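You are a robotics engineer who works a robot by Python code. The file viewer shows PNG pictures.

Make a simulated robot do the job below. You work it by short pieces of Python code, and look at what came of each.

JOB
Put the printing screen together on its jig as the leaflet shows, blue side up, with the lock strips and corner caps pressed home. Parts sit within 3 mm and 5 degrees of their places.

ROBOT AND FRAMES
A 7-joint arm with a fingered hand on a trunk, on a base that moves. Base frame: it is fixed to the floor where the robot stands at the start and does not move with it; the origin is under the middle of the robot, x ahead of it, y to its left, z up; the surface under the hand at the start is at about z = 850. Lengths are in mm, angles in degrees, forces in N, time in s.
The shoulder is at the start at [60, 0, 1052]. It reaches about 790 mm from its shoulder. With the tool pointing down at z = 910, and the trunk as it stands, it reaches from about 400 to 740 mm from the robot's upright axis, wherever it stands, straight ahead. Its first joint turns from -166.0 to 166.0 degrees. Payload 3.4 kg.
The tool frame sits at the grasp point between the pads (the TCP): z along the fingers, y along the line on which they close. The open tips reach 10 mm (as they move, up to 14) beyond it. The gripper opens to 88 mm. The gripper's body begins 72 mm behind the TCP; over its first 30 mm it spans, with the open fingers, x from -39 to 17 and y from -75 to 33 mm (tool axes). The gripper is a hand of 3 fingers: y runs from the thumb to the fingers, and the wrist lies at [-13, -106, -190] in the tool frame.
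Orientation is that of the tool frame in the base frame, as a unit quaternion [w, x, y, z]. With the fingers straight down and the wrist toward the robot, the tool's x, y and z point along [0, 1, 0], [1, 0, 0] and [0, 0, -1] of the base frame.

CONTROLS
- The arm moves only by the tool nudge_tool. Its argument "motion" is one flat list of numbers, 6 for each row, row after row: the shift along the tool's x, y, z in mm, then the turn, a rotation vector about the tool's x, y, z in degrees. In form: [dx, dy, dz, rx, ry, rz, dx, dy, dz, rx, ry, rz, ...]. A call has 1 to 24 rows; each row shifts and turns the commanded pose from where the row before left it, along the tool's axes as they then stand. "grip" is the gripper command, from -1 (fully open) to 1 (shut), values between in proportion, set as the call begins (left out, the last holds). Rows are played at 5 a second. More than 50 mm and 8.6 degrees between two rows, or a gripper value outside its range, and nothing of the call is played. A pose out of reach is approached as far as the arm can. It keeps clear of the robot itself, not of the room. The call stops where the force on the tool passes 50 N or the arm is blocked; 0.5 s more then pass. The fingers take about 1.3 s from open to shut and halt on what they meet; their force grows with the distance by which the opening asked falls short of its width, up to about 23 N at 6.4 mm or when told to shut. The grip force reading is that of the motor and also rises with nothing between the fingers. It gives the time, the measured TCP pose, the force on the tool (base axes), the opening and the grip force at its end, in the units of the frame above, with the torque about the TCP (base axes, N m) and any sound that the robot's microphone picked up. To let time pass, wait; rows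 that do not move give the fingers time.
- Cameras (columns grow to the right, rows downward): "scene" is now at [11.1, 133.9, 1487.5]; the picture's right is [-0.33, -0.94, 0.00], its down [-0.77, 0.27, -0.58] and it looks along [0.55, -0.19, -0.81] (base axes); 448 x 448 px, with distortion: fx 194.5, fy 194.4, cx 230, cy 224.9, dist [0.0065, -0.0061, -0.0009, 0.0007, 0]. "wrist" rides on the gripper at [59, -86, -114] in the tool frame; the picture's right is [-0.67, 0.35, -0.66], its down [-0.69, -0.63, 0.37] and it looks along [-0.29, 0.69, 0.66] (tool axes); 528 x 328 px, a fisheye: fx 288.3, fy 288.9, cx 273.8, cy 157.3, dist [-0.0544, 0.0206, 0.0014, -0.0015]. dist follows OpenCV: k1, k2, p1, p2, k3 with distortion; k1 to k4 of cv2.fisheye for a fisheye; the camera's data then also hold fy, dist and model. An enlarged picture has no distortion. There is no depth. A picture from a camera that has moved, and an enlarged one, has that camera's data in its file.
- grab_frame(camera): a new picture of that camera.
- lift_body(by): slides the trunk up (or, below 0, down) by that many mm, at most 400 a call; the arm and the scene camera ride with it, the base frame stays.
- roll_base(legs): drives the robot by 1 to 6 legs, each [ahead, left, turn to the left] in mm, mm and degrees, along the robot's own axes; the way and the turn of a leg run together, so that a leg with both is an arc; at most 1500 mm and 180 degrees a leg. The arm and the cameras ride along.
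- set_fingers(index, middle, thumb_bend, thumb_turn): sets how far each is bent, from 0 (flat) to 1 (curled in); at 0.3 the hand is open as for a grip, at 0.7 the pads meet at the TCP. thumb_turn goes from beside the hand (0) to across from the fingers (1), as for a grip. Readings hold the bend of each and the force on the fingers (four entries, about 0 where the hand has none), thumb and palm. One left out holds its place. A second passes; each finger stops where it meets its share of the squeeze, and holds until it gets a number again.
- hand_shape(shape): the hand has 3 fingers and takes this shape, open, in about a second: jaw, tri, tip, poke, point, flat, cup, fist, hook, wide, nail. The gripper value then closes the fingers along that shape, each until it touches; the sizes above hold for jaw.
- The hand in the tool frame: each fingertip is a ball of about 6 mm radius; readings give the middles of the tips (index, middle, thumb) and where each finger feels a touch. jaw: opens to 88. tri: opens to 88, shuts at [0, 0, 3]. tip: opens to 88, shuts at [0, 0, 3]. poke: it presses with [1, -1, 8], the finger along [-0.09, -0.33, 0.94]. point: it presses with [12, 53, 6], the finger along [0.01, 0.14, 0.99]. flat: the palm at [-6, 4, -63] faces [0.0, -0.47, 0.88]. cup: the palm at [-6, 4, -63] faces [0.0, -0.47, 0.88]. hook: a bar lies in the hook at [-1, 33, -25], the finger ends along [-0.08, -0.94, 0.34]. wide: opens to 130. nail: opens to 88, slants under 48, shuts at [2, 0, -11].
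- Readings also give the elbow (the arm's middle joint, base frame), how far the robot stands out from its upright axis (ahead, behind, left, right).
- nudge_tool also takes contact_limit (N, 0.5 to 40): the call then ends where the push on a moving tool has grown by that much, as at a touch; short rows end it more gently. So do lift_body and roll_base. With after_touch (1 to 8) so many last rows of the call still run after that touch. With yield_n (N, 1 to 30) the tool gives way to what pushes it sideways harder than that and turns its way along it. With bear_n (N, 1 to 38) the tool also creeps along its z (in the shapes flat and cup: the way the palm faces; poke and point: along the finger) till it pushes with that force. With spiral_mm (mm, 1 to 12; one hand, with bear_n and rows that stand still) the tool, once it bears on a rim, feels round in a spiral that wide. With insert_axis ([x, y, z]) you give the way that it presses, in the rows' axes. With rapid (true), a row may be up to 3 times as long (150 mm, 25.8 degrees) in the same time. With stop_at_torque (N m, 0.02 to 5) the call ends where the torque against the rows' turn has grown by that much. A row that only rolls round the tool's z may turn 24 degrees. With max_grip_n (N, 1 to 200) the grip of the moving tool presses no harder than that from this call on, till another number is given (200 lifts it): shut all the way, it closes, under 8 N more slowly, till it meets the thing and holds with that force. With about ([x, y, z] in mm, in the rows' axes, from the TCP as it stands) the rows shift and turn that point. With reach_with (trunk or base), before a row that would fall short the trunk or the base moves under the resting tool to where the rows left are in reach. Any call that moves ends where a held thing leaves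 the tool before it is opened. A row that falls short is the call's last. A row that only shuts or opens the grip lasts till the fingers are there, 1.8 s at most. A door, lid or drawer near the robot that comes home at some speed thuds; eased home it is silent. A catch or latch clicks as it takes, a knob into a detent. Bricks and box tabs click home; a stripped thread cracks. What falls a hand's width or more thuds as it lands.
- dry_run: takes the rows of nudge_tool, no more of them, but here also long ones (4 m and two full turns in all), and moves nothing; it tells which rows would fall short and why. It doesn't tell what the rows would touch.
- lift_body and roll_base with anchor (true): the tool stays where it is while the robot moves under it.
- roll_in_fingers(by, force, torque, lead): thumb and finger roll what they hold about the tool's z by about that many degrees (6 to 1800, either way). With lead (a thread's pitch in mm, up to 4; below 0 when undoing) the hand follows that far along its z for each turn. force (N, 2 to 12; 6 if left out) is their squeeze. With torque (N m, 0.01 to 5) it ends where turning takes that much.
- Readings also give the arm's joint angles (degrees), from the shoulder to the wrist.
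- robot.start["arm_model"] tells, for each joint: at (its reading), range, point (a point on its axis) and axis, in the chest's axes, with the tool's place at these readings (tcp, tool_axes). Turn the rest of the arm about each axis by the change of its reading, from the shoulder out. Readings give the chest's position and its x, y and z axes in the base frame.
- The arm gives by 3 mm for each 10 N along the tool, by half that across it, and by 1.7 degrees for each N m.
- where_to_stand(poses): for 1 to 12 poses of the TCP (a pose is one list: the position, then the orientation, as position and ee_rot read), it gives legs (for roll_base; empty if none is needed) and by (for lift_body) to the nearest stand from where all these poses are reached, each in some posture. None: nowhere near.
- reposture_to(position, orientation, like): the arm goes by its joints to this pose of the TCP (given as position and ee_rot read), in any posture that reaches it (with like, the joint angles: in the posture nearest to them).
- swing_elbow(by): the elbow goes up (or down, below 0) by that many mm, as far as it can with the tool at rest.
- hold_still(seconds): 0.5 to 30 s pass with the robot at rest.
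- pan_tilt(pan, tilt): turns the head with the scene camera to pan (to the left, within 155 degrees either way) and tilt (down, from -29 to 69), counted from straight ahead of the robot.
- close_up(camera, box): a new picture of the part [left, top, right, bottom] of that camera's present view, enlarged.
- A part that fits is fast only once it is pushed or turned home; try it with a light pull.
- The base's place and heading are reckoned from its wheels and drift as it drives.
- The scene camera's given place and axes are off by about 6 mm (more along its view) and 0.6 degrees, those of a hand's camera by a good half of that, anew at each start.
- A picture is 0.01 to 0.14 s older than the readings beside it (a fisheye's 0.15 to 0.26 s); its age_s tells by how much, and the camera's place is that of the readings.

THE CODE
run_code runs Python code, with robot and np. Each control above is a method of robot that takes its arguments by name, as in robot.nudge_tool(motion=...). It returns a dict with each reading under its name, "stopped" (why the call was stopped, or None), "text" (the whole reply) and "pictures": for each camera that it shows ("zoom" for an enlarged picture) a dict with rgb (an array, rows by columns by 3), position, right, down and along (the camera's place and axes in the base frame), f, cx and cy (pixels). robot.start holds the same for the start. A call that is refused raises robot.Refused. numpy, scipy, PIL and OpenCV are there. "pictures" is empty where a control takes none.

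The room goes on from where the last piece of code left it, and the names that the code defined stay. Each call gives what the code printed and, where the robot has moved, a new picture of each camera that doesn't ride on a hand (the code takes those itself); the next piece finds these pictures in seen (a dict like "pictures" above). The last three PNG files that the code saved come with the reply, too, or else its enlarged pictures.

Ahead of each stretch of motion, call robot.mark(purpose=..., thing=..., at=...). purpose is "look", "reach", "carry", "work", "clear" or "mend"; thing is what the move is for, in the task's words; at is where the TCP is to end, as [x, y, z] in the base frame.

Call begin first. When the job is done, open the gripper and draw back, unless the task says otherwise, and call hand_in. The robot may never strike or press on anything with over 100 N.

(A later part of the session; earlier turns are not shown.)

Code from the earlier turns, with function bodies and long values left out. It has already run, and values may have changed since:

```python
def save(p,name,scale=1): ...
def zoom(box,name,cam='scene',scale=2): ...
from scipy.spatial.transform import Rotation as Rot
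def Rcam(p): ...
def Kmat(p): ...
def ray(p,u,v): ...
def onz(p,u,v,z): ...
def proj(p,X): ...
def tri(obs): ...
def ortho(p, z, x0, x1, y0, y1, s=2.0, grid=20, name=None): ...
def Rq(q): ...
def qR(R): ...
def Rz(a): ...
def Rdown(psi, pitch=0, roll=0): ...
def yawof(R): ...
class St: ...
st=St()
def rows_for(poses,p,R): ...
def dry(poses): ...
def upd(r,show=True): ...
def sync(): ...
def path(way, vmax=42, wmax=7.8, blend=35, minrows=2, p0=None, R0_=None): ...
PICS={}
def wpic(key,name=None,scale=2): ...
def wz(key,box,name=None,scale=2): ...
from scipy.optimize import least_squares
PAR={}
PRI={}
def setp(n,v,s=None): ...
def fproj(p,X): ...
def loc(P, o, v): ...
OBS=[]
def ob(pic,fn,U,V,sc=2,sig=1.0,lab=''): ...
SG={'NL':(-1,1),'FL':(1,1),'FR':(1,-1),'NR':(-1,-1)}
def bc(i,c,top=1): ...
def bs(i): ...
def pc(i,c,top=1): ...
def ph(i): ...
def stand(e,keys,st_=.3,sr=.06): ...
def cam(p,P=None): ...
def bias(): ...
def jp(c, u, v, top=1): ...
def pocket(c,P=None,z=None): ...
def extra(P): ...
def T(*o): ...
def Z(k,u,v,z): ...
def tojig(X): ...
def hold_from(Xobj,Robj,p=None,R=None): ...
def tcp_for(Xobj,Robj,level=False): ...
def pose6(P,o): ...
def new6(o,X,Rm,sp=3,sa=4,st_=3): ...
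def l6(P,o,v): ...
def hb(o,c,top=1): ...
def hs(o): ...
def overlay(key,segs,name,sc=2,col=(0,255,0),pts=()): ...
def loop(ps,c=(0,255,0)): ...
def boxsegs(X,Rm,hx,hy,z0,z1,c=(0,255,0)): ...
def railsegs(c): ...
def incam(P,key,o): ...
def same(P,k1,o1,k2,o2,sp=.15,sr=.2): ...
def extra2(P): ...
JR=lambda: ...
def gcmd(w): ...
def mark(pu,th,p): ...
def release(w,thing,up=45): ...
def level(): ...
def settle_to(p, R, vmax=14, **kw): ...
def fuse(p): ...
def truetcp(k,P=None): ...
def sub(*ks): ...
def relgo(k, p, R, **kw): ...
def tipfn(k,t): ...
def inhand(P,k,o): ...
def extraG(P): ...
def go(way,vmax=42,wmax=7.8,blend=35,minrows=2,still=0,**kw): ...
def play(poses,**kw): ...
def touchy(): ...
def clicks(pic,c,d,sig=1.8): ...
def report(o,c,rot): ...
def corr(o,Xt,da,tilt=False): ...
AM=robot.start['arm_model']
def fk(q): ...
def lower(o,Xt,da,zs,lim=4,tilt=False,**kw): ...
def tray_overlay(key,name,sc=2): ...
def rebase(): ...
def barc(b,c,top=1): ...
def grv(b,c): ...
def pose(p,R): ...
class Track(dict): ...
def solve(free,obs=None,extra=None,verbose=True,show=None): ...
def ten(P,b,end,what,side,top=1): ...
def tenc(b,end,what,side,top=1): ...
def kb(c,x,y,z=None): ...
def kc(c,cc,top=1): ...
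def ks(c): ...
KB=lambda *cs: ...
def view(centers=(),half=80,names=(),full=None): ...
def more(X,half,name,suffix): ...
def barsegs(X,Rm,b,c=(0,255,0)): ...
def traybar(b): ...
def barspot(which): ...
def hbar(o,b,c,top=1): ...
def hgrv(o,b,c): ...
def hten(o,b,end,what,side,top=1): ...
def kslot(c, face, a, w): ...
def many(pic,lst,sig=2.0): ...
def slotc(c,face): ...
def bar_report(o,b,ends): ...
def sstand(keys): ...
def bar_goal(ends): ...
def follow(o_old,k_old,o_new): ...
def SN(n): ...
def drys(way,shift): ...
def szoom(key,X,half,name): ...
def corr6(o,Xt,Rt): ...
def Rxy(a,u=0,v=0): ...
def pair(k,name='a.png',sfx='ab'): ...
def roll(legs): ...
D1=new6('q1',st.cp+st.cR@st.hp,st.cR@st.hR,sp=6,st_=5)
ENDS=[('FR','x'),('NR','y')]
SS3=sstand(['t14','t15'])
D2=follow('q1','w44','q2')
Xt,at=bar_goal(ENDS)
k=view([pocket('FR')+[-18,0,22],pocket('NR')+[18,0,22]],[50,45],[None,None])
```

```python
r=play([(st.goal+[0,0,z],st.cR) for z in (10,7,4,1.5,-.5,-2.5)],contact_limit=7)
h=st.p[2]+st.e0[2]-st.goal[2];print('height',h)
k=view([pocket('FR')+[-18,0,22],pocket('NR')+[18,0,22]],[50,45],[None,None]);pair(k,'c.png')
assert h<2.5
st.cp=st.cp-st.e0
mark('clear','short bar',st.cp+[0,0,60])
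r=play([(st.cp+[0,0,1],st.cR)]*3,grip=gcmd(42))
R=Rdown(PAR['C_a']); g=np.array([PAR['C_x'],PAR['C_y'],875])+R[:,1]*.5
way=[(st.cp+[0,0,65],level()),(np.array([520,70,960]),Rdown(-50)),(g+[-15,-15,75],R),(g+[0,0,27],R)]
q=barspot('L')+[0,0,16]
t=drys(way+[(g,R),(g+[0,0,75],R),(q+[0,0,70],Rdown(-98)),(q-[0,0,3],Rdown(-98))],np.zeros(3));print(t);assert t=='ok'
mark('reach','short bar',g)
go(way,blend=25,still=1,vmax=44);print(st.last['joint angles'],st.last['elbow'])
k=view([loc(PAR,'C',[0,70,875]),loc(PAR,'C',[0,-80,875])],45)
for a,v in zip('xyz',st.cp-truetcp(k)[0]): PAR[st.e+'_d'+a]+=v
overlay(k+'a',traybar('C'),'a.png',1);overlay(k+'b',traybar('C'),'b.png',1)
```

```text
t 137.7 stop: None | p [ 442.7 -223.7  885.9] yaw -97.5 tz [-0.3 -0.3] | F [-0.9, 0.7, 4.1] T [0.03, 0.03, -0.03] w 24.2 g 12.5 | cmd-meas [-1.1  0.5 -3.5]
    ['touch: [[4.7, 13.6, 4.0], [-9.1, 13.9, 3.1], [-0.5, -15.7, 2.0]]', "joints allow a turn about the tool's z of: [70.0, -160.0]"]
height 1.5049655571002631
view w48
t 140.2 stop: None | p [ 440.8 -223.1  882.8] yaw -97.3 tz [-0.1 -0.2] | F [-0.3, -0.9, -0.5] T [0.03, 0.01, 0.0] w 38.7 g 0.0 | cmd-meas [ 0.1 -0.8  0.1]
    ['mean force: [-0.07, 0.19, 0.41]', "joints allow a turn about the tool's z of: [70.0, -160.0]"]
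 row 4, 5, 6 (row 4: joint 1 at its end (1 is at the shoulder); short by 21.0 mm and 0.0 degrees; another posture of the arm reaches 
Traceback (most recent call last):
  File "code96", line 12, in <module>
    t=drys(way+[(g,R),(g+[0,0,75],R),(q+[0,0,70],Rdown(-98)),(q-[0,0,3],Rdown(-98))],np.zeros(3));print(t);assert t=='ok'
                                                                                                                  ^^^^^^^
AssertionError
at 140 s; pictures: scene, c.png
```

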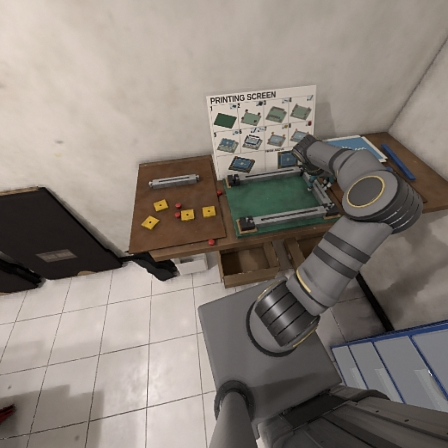

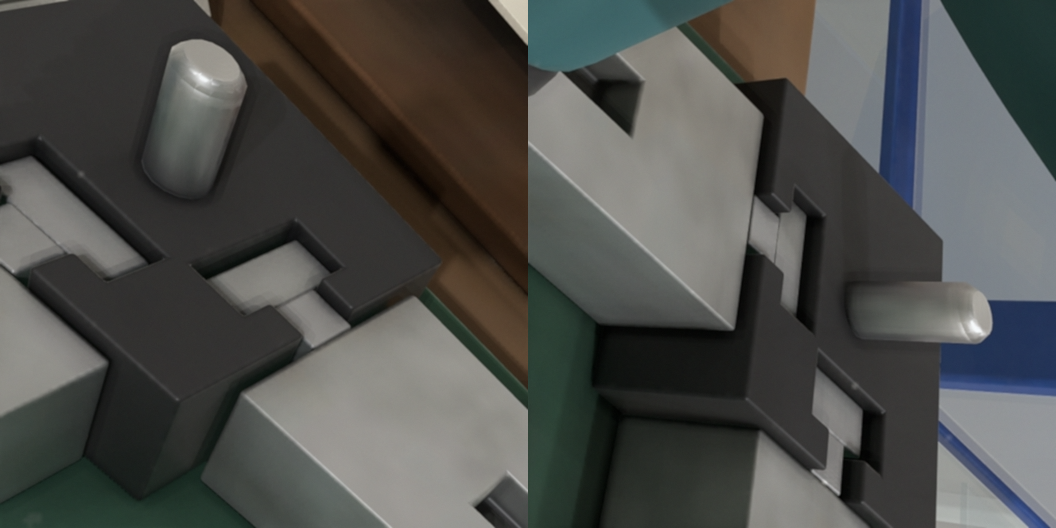

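```python
LO=np.array(AM['range'])[:,0];HI=np.array(AM['range'])[:,1]
def chest(): return np.array(st.last['chest position'],float)
def ik(p,R,q0,w=.02,ch=None):
    ch=chest() if ch is None else ch; q0=np.clip(np.array(q0,float),LO+1,HI-1)
    def f(q):
        a,A,_=fk(q); return np.r_[a+ch-p,Rot.from_matrix(A.T@R).as_rotvec(degrees=True)*4,(q-q0)*w]
    s=least_squares(f,q0,bounds=(LO,HI)); return s.x,np.linalg.norm(s.fun[:6])
qs,e1=ik(np.array([435,-200,1000]),Rdown(-90),st.last['joint angles']);print(qs,e1)
qt,e2=ik(np.array([600,255,990]),Rdown(-8),[-15,35,0,80,0,30,10]);print(qt,e2)
for t_ in np.linspace(0,1,9):
    a,A,pts=fk(qs+(qt-qs)*t_);print(round(t_,2),a+chest(),'jig',tojig(a+chest())[:2],'tz',A[:,2],'elbow',pts[3]+chest())
```

```text
[ -96.   -29.5 -111.1   87.7  -64.9   75.3   84.1] 0.005231637978472296
[-24.9  21.2 -10.2  81.7 -15.6  44.2  32.5] 0.00858110891570524
0.0 [ 435. -200. 1000.] jig [  -9.2 -128.6] tz [-0. -0. -1.] elbow [ 123.    -5.3 1204.1]
0.12 [ 458.8 -161.6 1066.4] jig [  8.9 -87.2] tz [ 0.1 -0.  -1. ] elbow [ 105.1   20.9 1221. ]
0.25 [ 481.1 -109.9 1120.4] jig [ 23.7 -32.9] tz [ 0.2 -0.  -1. ] elbow [  95.3   51.1 1233.6]
0.38 [ 504.4  -47.8 1153.9] jig [38.  31.9] tz [ 0.2 -0.1 -1. ] elbow [  94.1   82.7 1241.5]
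0.5 [ 529.6   19.7 1162.2] jig [ 53.4 102.3] tz [ 0.3 -0.1 -1. ] elbow [ 101.7  113.  1244.6]
0.62 [ 555.1   87.  1144.6] jig [ 69.1 172.5] tz [ 0.2 -0.1 -1. ] elbow [ 117.1  139.5 1243. ]
0.75 [ 577.5  149.6 1104.8] jig [ 82.5 237.6] tz [ 0.2 -0.1 -1. ] elbow [ 138.9  159.9 1237. ]
0.88 [ 593.2  205.4 1050. ] jig [ 90.2 295.1] tz [ 0.1 -0.1 -1. ] elbow [ 165.   172.7 1227.2]
1.0 [600. 255. 990.] jig [ 89.9 345.1] tz [-0.  0. -1.] elbow [ 193.3  177.  1214.2]
at 140 s; pictures: none, as the robot has not moved
```

```python
mark('reach','short bar',g)
go([(st.cp+[0,0,95],level())])
pt=np.array([635,275,975.]);qt,_=ik(pt,R,qt)
r=robot.reposture_to(position=[float(x) for x in pt],orientation=qR(R),like=[float(x) for x in qt]);st.cp=pt.copy();st.cR=R;upd(r);print(r['joint angles'])
way=[(g+[-6,0,60],R),(g+[0,0,27],R)]
t=drys(way+[(g,R),(g+[0,0,75],R),(q+[0,0,70],Rdown(-98)),(q-[0,0,3],Rdown(-98))],np.zeros(3));print(t);assert t=='ok'
go(way,blend=20,still=1)
k=view([loc(PAR,'C',[0,70,875]),loc(PAR,'C',[0,-80,875])],45)
for a,v in zip('xyz',st.cp-truetcp(k)[0]): PAR[st.e+'_d'+a]+=v
overlay(k+'a',traybar('C'),'a.png',1);overlay(k+'b',traybar('C'),'b.png',1)
```

```text
t 141.7 stop: None | p [ 441.8 -223.2  978.4] yaw -97.3 tz [0.  0.2] | F [-0.3, -0.3, 0.7] T [0.05, 0.05, -0.01] w 38.7 g 0.0 | cmd-meas [-0.9 -0.7 -0.5]
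    ["joints allow a turn about the tool's z of: [50.0, -140.0]"]
t 145.6 stop: None | p [634.9 275.2 975.8] yaw -8.2 tz [0. 0.] | F [-0.1, -0.2, -0.2] T [-0.03, 0.01, 0.01] w 38.7 g 0.0 | cmd-meas [ 0.1 -0.2 -0.8]
[-24.1, 31.4, -9.7, 69.5, -13.7, 46.4, 32.2]
ok
t 147.0 stop: None | p [682.4 282.5 902.3] yaw -8.2 tz [0. 0.] | F [1.2, -1.1, 1.0] T [-0.03, 0.03, -0.01] w 38.7 g 0.1 | cmd-meas [ 0.5  1.4 -0.3]
    ["joints allow a turn about the tool's z of: [30.0, -60.0]"]
view w49
at 147 s; pictures: scene, a.png, b.png
```

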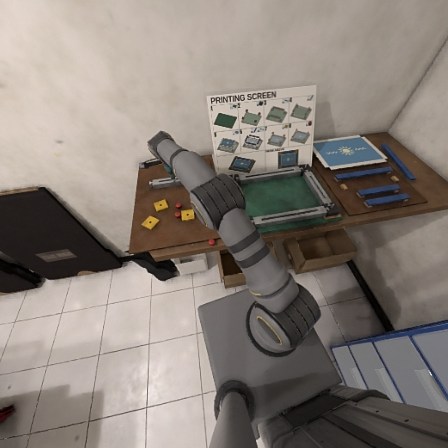

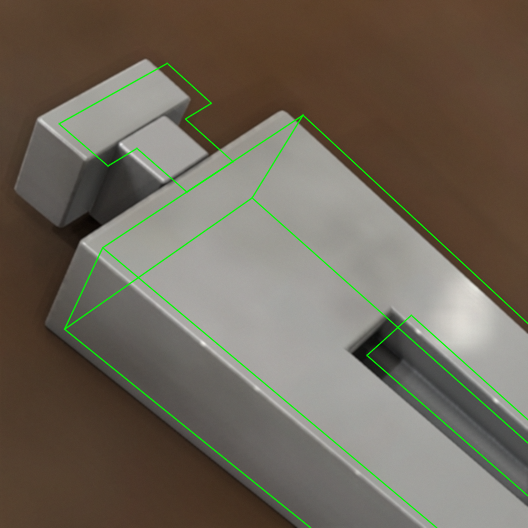

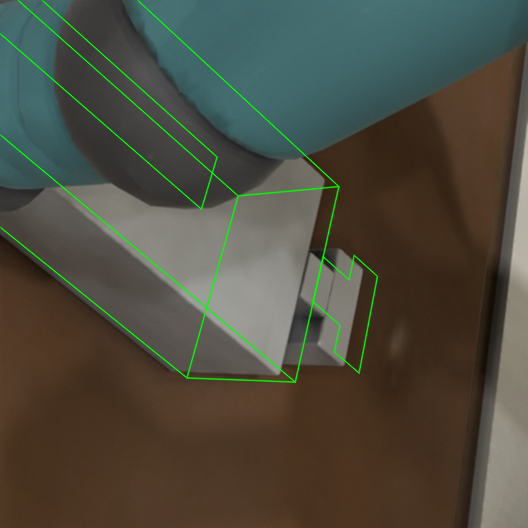

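```python
PICS['u1']=dict(zoom([305,128,420,215],None or 'x.png'),kind='s')
PICS['u2']=dict(zoom([332,160,412,212],'x.png'),kind='s');PICS['u3']=dict(zoom([372,135,424,187],'x.png'),kind='s');PICS['u4']=dict(zoom([310,128,390,180],'x.png'),kind='s')
for n in ('dx','dy','dz'): PRI[st.e+'_'+n]=(0,3)
def many1(pic,lst,sig=1.5):
    for i,(fn,uv) in enumerate(lst): ob(pic,fn,*uv,sc=1,sig=sig,lab=str(i))
many1('w49a',[(barc('C','NL'),(82,241)),(barc('C','FL'),(284,110)),(barc('C','NL',0),(44,323)),(grv('C','NL'),(345,349)),(grv('C','FL'),(392,308)),(tenc('C',1,'out',-1),(39,118)),(tenc('C',1,'out',1),(148,59))],3)
many1('w49b',[(barc('C','FR'),(324,180)),(barc('C','NR'),(279,375)),(tenc('C',-1,'out',1),(362,269)),(tenc('C',-1,'out',-1),(344,366))],3)
s=solve(st.S,sub('w49'),show=st.S)
rebase();st.cR=truetcp(st.k)[1];print(st.cp-g); st.e0=st.cp-st.p
r=play([(g+[0,0,z],R) for z in (19,12,5,0)],contact_limit=4)
assert not r['stopped']
r=play([(st.cp,st.cR)],grip=1,max_grip_n=12)
assert 18<r['gripper_width']<32
ty=touchy();print(ty,r['finger forces'])
hold_from(st.cp+R@np.array([0,ty,16.4]),Rz(yawof(R)-.3),st.cp,st.cR)
ENDS=[('FL','y'),('NL','x')];Xt,at=bar_goal(ENDS)
p,R=tcp_for(Xt+[0,0,30],Rz(at),True);print(p,yawof(R))
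mark('carry','short bar',p)
way=[(st.cp+[-5,0,75],st.cR),(np.array([555,190,960]),Rdown(-45)),(p+[5,15,46],R),(p,R)]
ps=path(way,blend=25,vmax=40);print(len(ps));t=dry(ps[:22]+[(p-[0,0,34],R)]);print(t[:300]);assert t.startswith('every')
go(way,blend=25,still=1,vmax=40);print(st.last['joint angles'],st.last['elbow'])
k=view([pocket('FL')+[-18,0,26],pocket('NL')+[18,0,26]],[50,45],['a.png','b.png'])
szoom('t16',pocket('NL')+[18,0,26],14,'c.png')
```

```text
e49_dx=0.44(0.16), e49_dy=-0.60(0.12), e49_dz=0.93(0.25), e49_rx=0.02(0.07), e49_ry=-0.01(0.07), e49_rz=-0.02(0.06)
rms 0.3 []
[-0.1 -2.  28.4]
t 148.6 stop: None | p [683.3 285.9 873.8] yaw -8.2 tz [0. 0.] | F [-0.2, -0.1, -0.4] T [-0.01, -0.01, -0.01] w 38.7 g 0.0 | cmd-meas [-0.4 -2.   1.2]
    ["joints allow a turn about the tool's z of: [30.0, -60.0]"]
t 149.8 stop: None | p [683.1 286.  873.6] yaw -8.2 tz [0. 0.] | F [0.0, -0.3, 0.1] T [0.0, 0.0, 0.0] w 25.2 g 11.7 | cmd-meas [-0.2 -2.1  1.4]
    ['mean force: [-0.08, 0.34, 0.0]', 'touch: [[5.0, 15.1, 2.6], [-9.3, 15.2, 2.8], [-0.6, -14.7, 1.8]]', "joints allow a turn about the tool's z of: [30.0, -60.0]"]
0.22499999999999964 [6.7, 3.3, 0.1, 0.0, 9.9, 0.0]
[483.4  74.8 914.9] -97.47035633042206
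17
every row is in reach
fingertips at the last pose, as now bent (base frame): [[486.0, 58.0, 877.0], [471.0, 59.0, 877.0], [486.0, 95.0, 878.0]]
t 154.0 stop: None | p [483.4  75.3 914. ] yaw -97.5 tz [-0.1 -0.3] | F [-0.2, 0.3, -1.2] T [-0.01, 0.01, -0.01] w 23.5 g 11.7 | cmd-meas [-0.  -0.5  0.9]
    ['touch: [[4.9, 15.0, 4.7], [-9.8, 15.2, 3.6], [-0.1, -14.2, 3.0]]', "joints allow a turn about the tool's z of: [90.0, -70.0]"]
[-38.1, 23.9, -37.5, 97.7, -23.8, 71.3, 109.0] [188.9, 193.8, 1211.1]
view w50
at 154 s; pictures: scene, a.png, b.png, c.png
```

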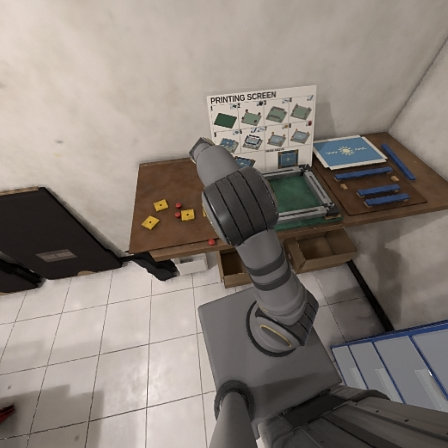

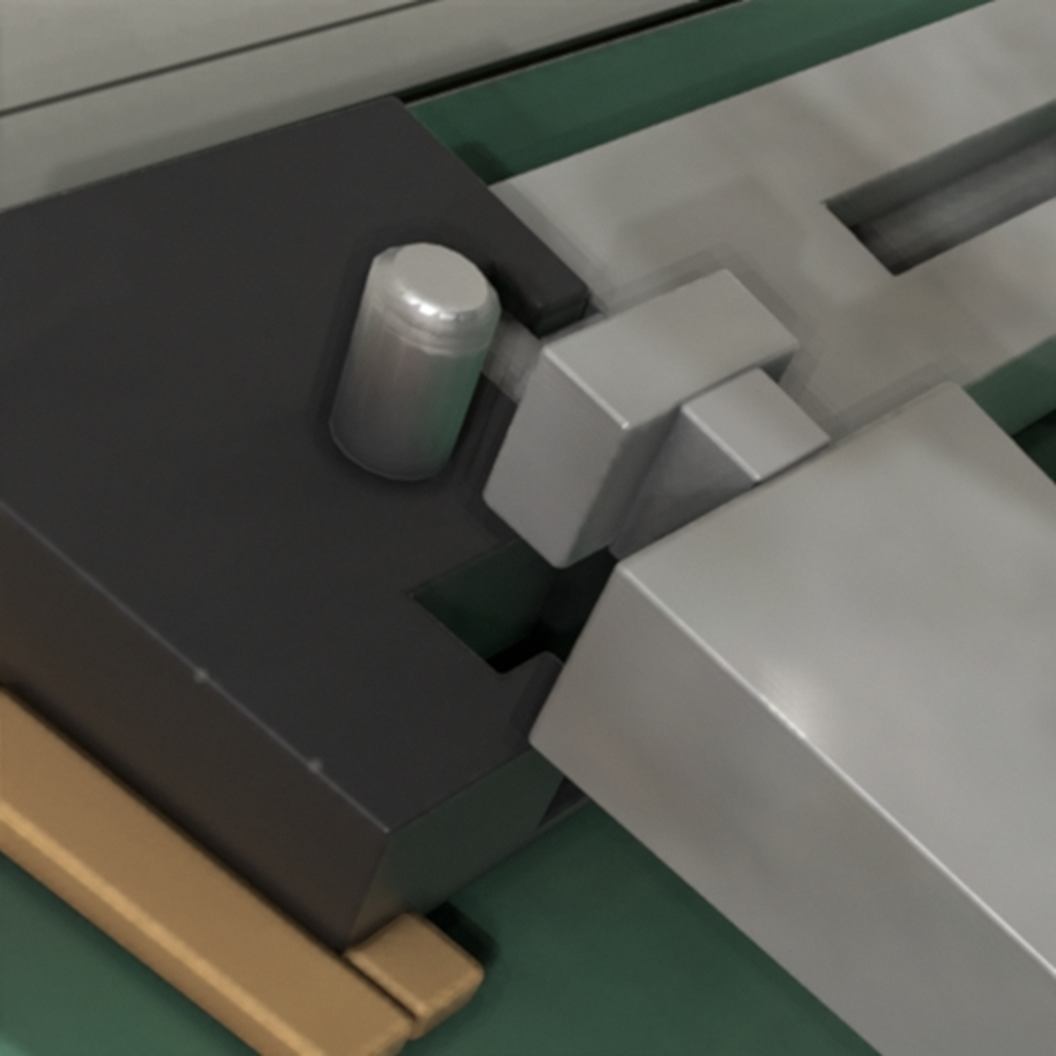

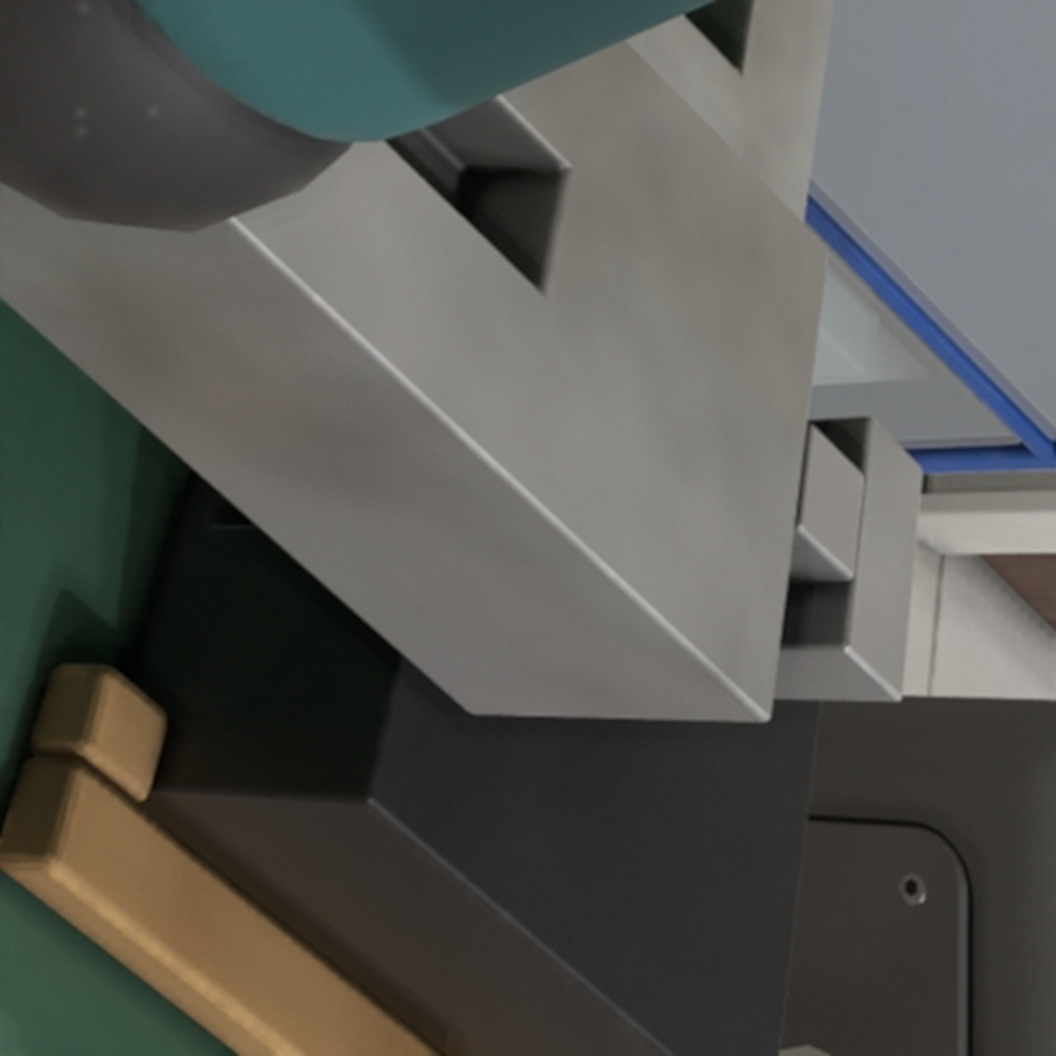

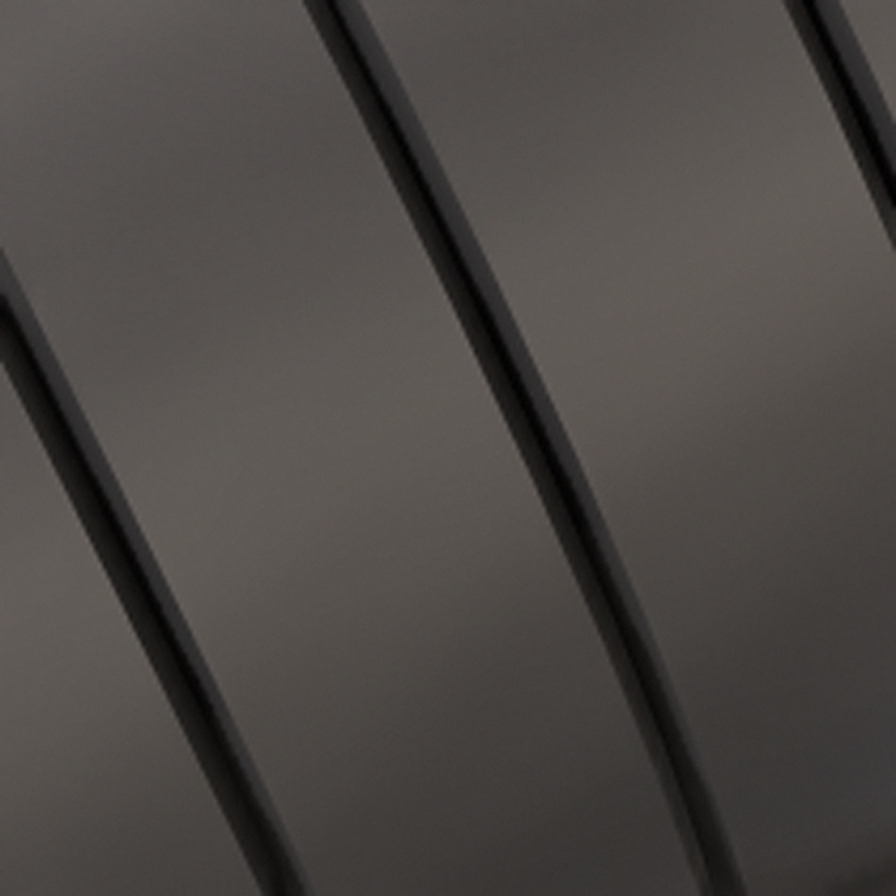

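```python
def obline(pic,fa,fb,U,V,sig=2.0,sc=2):
    u,v=(U+.5)/sc-.5,(V+.5)/sc-.5; c=cam(PICS[pic]); A,B=fa(PAR),fb(PAR)
    ts=np.linspace(-.2,1.2,141); uv=fproj(c,A+ts[:,None]*(B-A)); i=int(np.clip(np.argmin(np.hypot(*(uv-[u,v]).T)),1,139)); t=ts[i]
    d=uv[i+1]-uv[i-1]; n=np.array([-d[1],d[0]])/np.linalg.norm(d)
    OBS.append((pic,lambda P:fa(P)*(1-t)+fb(P)*t,u,v,sig,'line',n))
more([340,318],30,'a.png','c')
print(proj(cam(PICS[k]),kc('NL','NL')(PAR)))
```

```text
[[346. 338.]]
at 154 s; pictures: a.png
```

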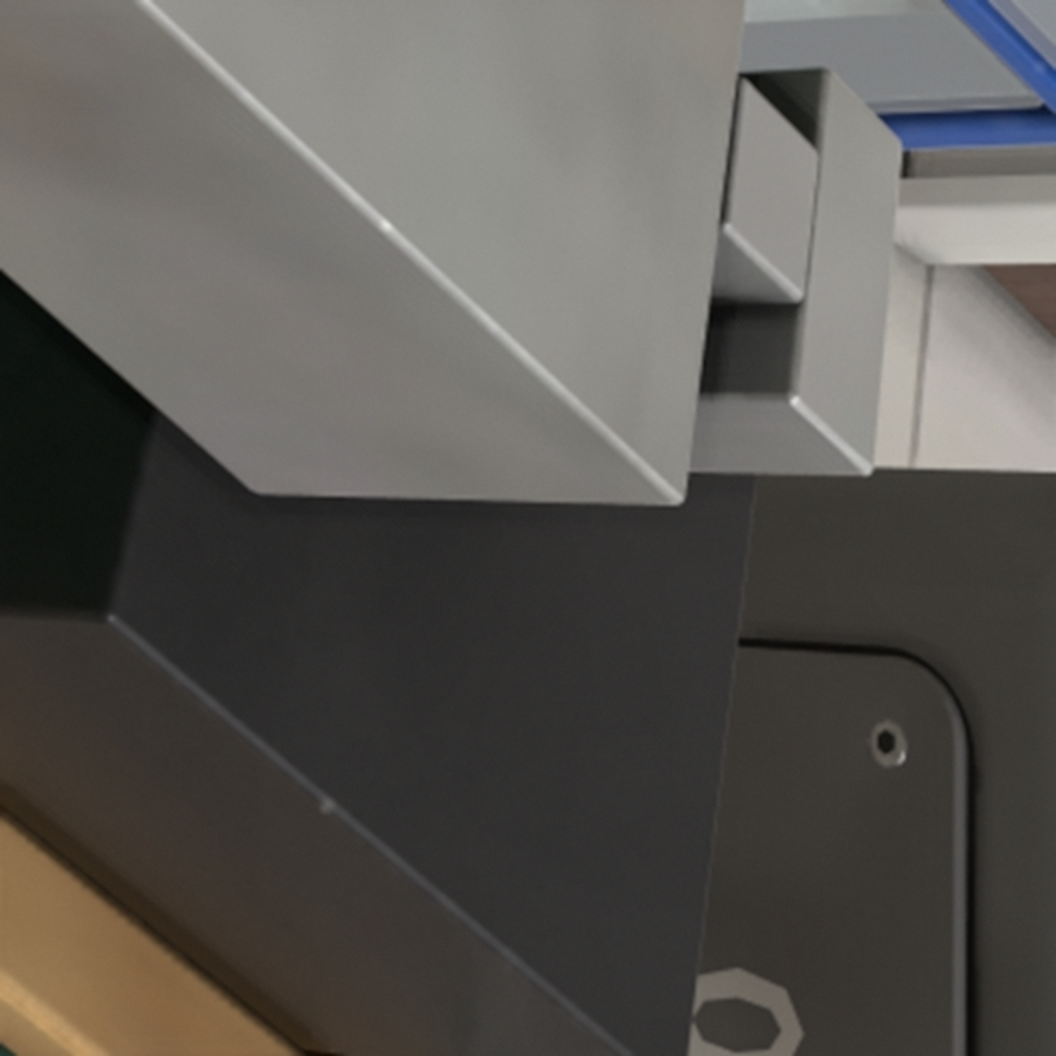

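```python
for n in ('dx','dy'): PRI[st.e+'_'+n]=(0,2)
PRI[st.e+'_rz']=(0,.15)
for c in('FL','NL'):
    for a,s_ in zip('xya',(.4,.4,.6)): PRI['k'+c+'_'+a]=(PAR['k'+c+'_'+a],s_)
E1=new6('r1',st.cp+st.cR@st.hp,st.cR@st.hR,sp=6,st_=5)
many('w50a',[(kc('FL','FL'),(395,96)),(kc('FL','NR'),(388,832)),(ks('FL'),(441,278)),(kslot('FL','y',1,-3),(409,594)),(kslot('FL','y',2,-3),(503,675)),(kslot('FL','x','f',4),(589,290)),(jp('FL','i','N'),(413,911)),(jp('FL','e','N'),(484,972)),(jp('FL','i','I'),(344,956)),
 (hbar('r1','C','NL'),(619,565)),(hbar('r1','C','FL'),(951,380)),(hbar('r1','C','NL',0),(529,739)),(hten('r1','C',1,'out',-1),(545,347)),(hten('r1','C',1,'out',1),(727,267)),(hten('r1','C',1,'in',1),(800,345)),(hten('r1','C',1,'in',-1),(625,429)),(hten('r1','C',1,'out',-1,0),(482,494)),(hten('r1','C',1,'in',-1,0),(558,570))])
many('w50b',[(kc('NL','FL'),(370,801)),(jp('NL','e','N'),(114,668)),(jp('NL','i','N'),(168,718)),(jp('NL','i','I'),(146,800)),(jp('NL','e','O'),(50,868)),
 (hbar('r1','C','FR'),(828,249)),(hbar('r1','C','NR'),(769,723)),(hbar('r1','C','NR',0),(472,713)),(hgrv('r1','C','FR'),(572,166)),(hgrv('r1','C','NR'),(546,297)),(hten('r1','C',-1,'out',1),(922,470)),(hten('r1','C',-1,'out',-1),(901,701)),(hten('r1','C',-1,'in',1),(869,417)),(hten('r1','C',-1,'in',-1),(846,649))])
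ob('w50c',kc('NL','FL'),110,617,sig=2.5)
obline('w50c',kc('NL','FL'),kc('NL','NL'),620,1048);obline('w50c',kc('NL','NL'),kc('NL','NR'),690,1050);obline('w50c',kc('NL','NL'),kc('NL','NR'),755,480);obline('w50c',kc('NL','FL'),kc('NL','FR'),156,415,3)
obline('w50a',kc('FL','NL'),kc('FL','NR'),5,508);obline('w50a',kc('FL','NL'),kc('FL','FL'),5,210)
s=solve(st.S+E1+KB('FL','NL'),sub('w50'),show=st.S+E1+KB('FL','NL'))
bar_report('r1','C',ENDS);Xt,at=bar_goal(ENDS);print(Xt,at,JR().T@(pose6(PAR,'r1')[0]-Xt))
print([tojig(kc('FL',c)(PAR)) for c in('FR','NR')],[tojig(kc('NL',c)(PAR)) for c in('FR','FL')])
```

```text
e50_dx=-0.32(0.15), e50_dy=-1.13(0.13), e50_dz=-1.09(0.19), e50_rx=-0.02(0.07), e50_ry=-0.02(0.06), e50_rz=-0.09(0.07), r1_x=482.46(0.18), r1_y=74.85(0.22), r1_z=898.81(0.26), r1_a=-98.28(0.16), r1_u=0.42(0.20), r1_v=0.54(0.37), kFL_x=591.99(0.18), kFL_y=59.35(0.21), kFL_a=-98.47(0.24), kNL_x=374.83(0.26), kNL_y=89.48(0.19), kNL_a=-8.60(0.30)
rms 0.53 []
FL tenon bottom - slot (jig axes) [-0.59, -0.54, 12.79]
NL tenon bottom - slot (jig axes) [-1.5, 1.06, 11.38]
tilt 0.42 0.54 in hand [-0.5 -0.6 14.3]
[483.4  74.4 868.5] -97.80926908725166 [-1.   0.3 30.3]
[array([ 87.7, 128.7, 892.3]), array([ 88. , 172.2, 892.3])] [array([-88.1, 127.5, 892.3]), array([-87.7, 171. , 892.3])]
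at 154 s; pictures: none, as the robot has not moved
```

```python
xv=JR()[:,0]; Rt=Rxy(at,1.5)
ps=[corr6('r1',Xt+xv*x+[0,0,z],Rt) for x,z in ((1.2,28.5),(1.6,26.5),(1.6,24.8),(1.6,23.2),(.3,23.2),(-1.0,23.2),(-2.0,23.2),(-2.0,23.2),(-1.0,23.2),(-.4,23.2),(-.4,23.2))]
st.e0=st.cp-truetcp(st.k)[0]
r=play(ps,contact_limit=4)
k=view([pocket('FL')+[-18,0,22],pocket('NL')+[18,0,22]],[50,45],['a.png','b.png'])
```

```text
t 156.3 stop: None | p [484.5  75.4 906.3] yaw -97.0 tz [ 1.  -0.6] | F [0.1, -0.4, -1.2] T [0.01, -0.03, 0.0] w 22.4 g 12.0 | cmd-meas [-0.8 -0.8  1.4]
    ['touch: [[5.1, 15.4, 4.4], [-8.8, 15.0, 2.9], [-0.8, -15.0, 3.1]]', "joints allow a turn about the tool's z of: [100.0, -70.0]"]
view w51
at 156 s; pictures: scene, a.png, b.png
```

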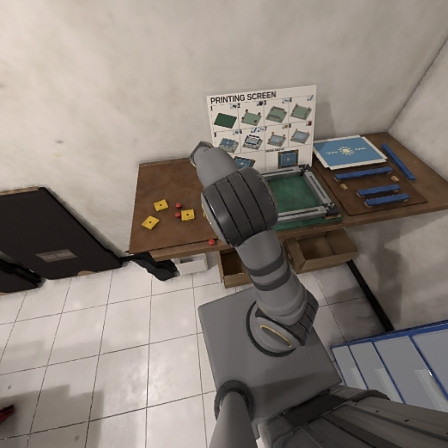

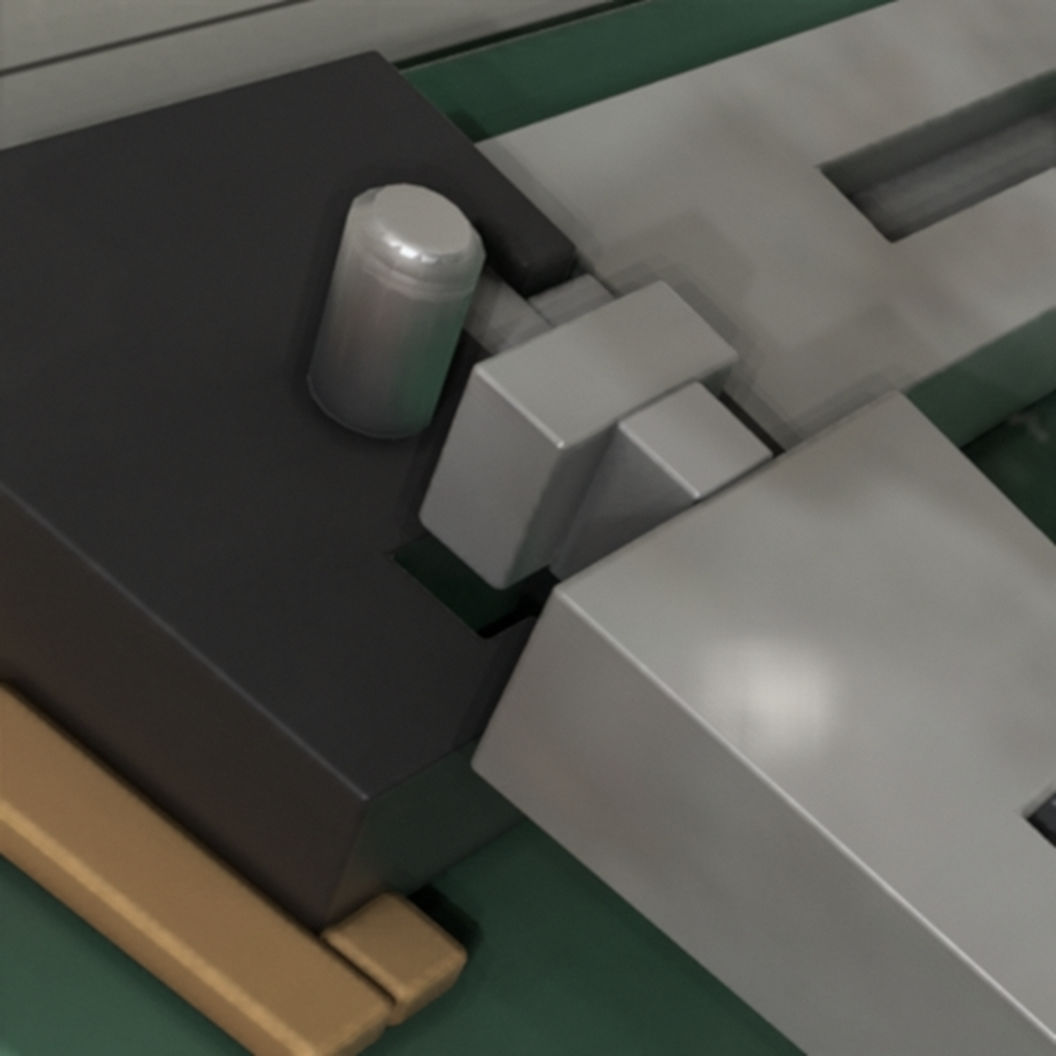

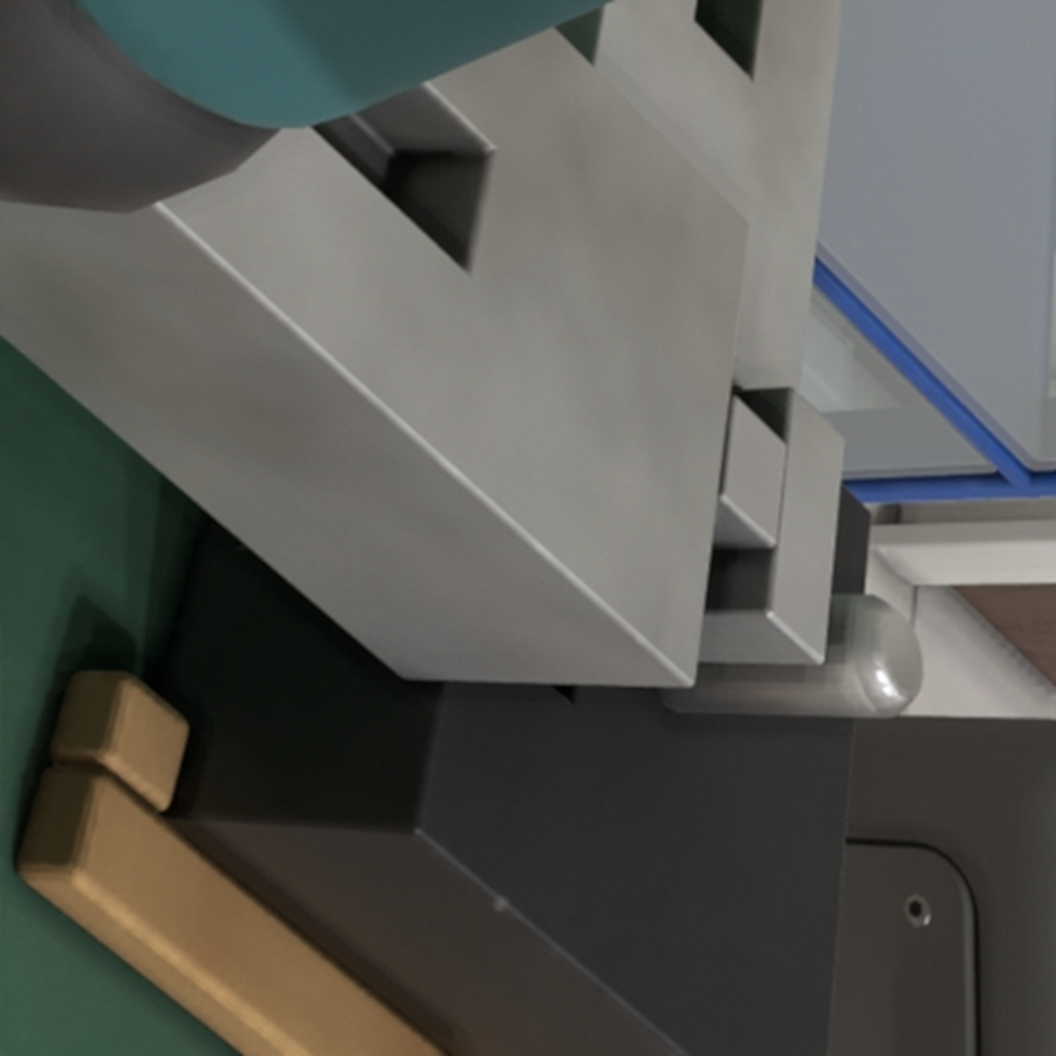

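```python
E2=follow('r1','w50','r2')
many('w51a',[(kc('FL','FL'),(374,50)),(kc('FL','NR'),(366,801)),(ks('FL'),(423,220)),(kslot('FL','y',1,-3),(388,553)),(kslot('FL','y',2,-3),(483,639)),(kslot('FL','x','f',4),(577,248)),(jp('FL','i','N'),(393,891)),(jp('FL','e','N'),(467,955)),(jp('FL','i','I'),(321,937)),
 (hbar('r2','C','NL'),(556,588)),(hbar('r2','C','FL'),(899,389)),(hbar('r2','C','NL',0),(470,765)),(hten('r2','C',1,'out',-1),(476,366)),(hten('r2','C',1,'out',1),(662,280)),(hten('r2','C',1,'in',1),(739,358)),(hten('r2','C',1,'in',-1),(561,447)),(hten('r2','C',1,'out',-1,0),(418,515)),(hten('r2','C',1,'in',-1,0),(498,591)),(hgrv('r2','C','NL'),(1022,815))])
many('w51b',[(kc('NL','FL'),(417,831)),(kc('NL','NR'),(872,510)),(kslot('NL','x',1,3),(574,706)),(ks('NL'),(902,650)),(jp('NL','e','N'),(133,675)),(jp('NL','i','N'),(190,726)),(jp('NL','i','I'),(168,811)),(jp('NL','e','O'),(72,878)),
 (hbar('r2','C','FR'),(749,222)),(hbar('r2','C','NR'),(694,688)),(hbar('r2','C','NR',0),(402,679)),(hgrv('r2','C','FR'),(497,149)),(hgrv('r2','C','NR'),(472,276)),(hten('r2','C',-1,'out',1),(844,440)),(hten('r2','C',-1,'out',-1),(824,665)),(hten('r2','C',-1,'in',1),(792,388)),(hten('r2','C',-1,'in',-1),(769,613))])
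obline('w51b',kc('NL','FL'),kc('NL','NL'),680,1052);obline('w51b',kc('NL','NL'),kc('NL','NR'),828,1050)
obline('w51a',kc('FL','NL'),kc('FL','NR'),5,490);obline('w51a',kc('FL','NL'),kc('FL','FL'),5,149)
PRI['kNL_x']=(PAR['kNL_x']-.7,1);PRI['kNL_y']=(PAR['kNL_y'],.4);PRI['kNL_a']=(PAR['kNL_a'],.6)
for a,s_ in zip('xya',(.2,.2,.25)): PRI['kFL_'+a]=(PAR['kFL_'+a],s_)
s=solve(st.S+E2+KB('FL','NL'),sub('w51'),extra=lambda P:same(P,'w50','r1','w51','r2',.5,.7),show=E2+KB('FL','NL'))
bar_report('r2','C',ENDS);Xt,at=bar_goal(ENDS);print(Xt,at,JR().T@(pose6(PAR,'r2')[0]-Xt))
print([tojig(kc('FL',c)(PAR)) for c in('FR','NR')],[tojig(kc('NL',c)(PAR)) for c in('FR','FL')])
for c in SG: print(c,tojig(hbar('r2','C',c,0)(PAR)))
```

```text
r2_x=482.59(0.15), r2_y=74.44(0.18), r2_z=891.52(0.22), r2_a=-96.97(0.12), r2_u=1.10(0.16), r2_v=-0.01(0.33), kFL_x=591.94(0.14), kFL_y=59.36(0.15), kFL_a=-98.45(0.18), kNL_x=373.86(0.29), kNL_y=89.62(0.18), kNL_a=-7.45(0.31)
rms 0.53 []
FL tenon bottom - slot (jig axes) [-0.46, 1.35, 6.65]
NL tenon bottom - slot (jig axes) [-0.37, -1.76, 2.95]
tilt 1.1 -0.01 in hand [-0.5 -0.7 14.5]
[482.9  74.6 868.5] -97.89287346211826 [-0.3 -0.2 23.1]
[array([ 87.7, 128.7, 892.3]), array([ 87.9, 172.2, 892.3])] [array([-88.6, 128. , 892.3]), array([-89.1, 171.5, 892.3])]
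NL [ 86.2 166.4 893.2]
FL [ 86.8 136.7 893.2]
FR [-87.9 133.2 889.9]
NR [-88.5 162.9 889.8]
at 156 s; pictures: none, as the robot has not moved
```

```python
ps=[corr6('r2',Xt+xv*.1+[0,0,z],Rxy(at,u)) for z,u in ((23,1.0),(22.3,.7),(21.3,.4),(20.3,.2),(19,0),(17.5,0),(16,0),(14.5,0),(13.5,0))]
st.e0=st.cp-truetcp(st.k)[0]; st.goal=corr6('r2',Xt+xv*.1,Rxy(at))[0]
r=play(ps,contact_limit=2.5)
k=view([pocket('FL')+[-18,0,22],pocket('NL')+[18,0,22]],[50,45],[None,None]);pair(k)
```

```text
t 158.3 stop: stopped in row 7: the force on the tool changed by as much as was asked; the commanded pose now lies on the row's line, as far along as the tool got | p [484.9  76.2 903.6] yaw -97.8 tz [-0.2 -0.7] | F [-0.4, -0.9, -0.2] T [-0.02, 0.01, -0.03] w 23.1 g 11.6 | cmd-meas [-0.5 -1.5  1.7]
    ['touch: [[5.3, 13.7, 3.6], [-8.8, 15.0, 3.1], [-1.4, -14.6, 3.0]]', "joints allow a turn about the tool's z of: [90.0, -70.0]", "stopped in row 7: the force on the tool changed by as much as was asked; the commanded pose now lies on the row's line, as far along as the tool got"]
view w52
at 158 s; pictures: scene, a.png
```

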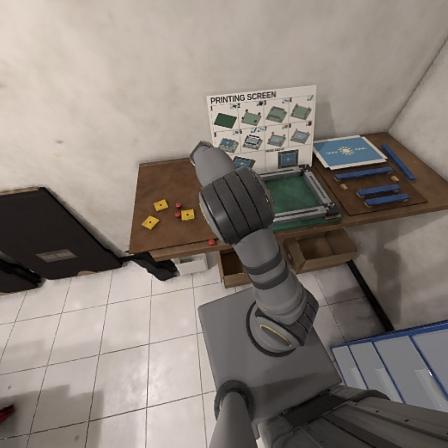

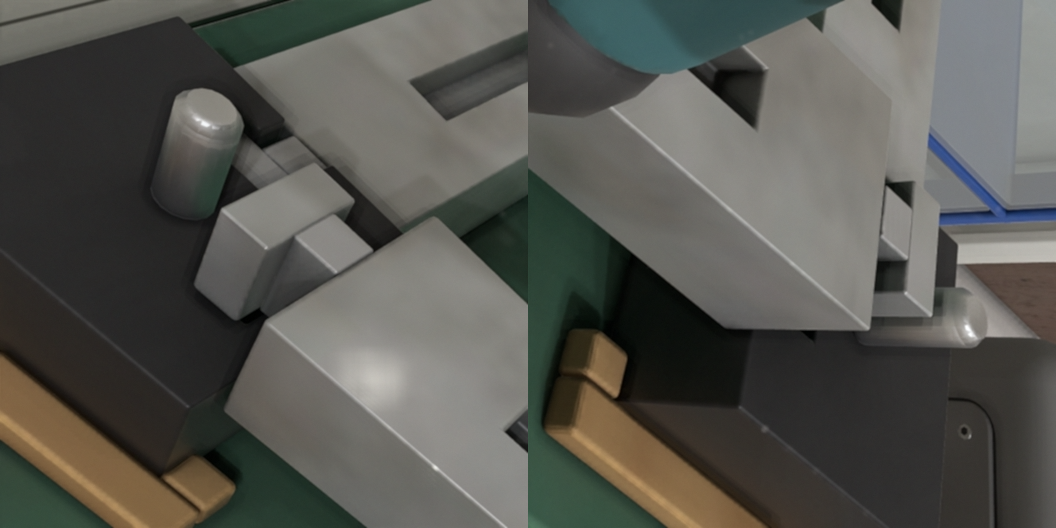

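```python
save(PICS['w52a'],'a.png',2);save(PICS['w52b'],'b.png',2)
```

```text
at 158 s; pictures: a.png, b.png
```

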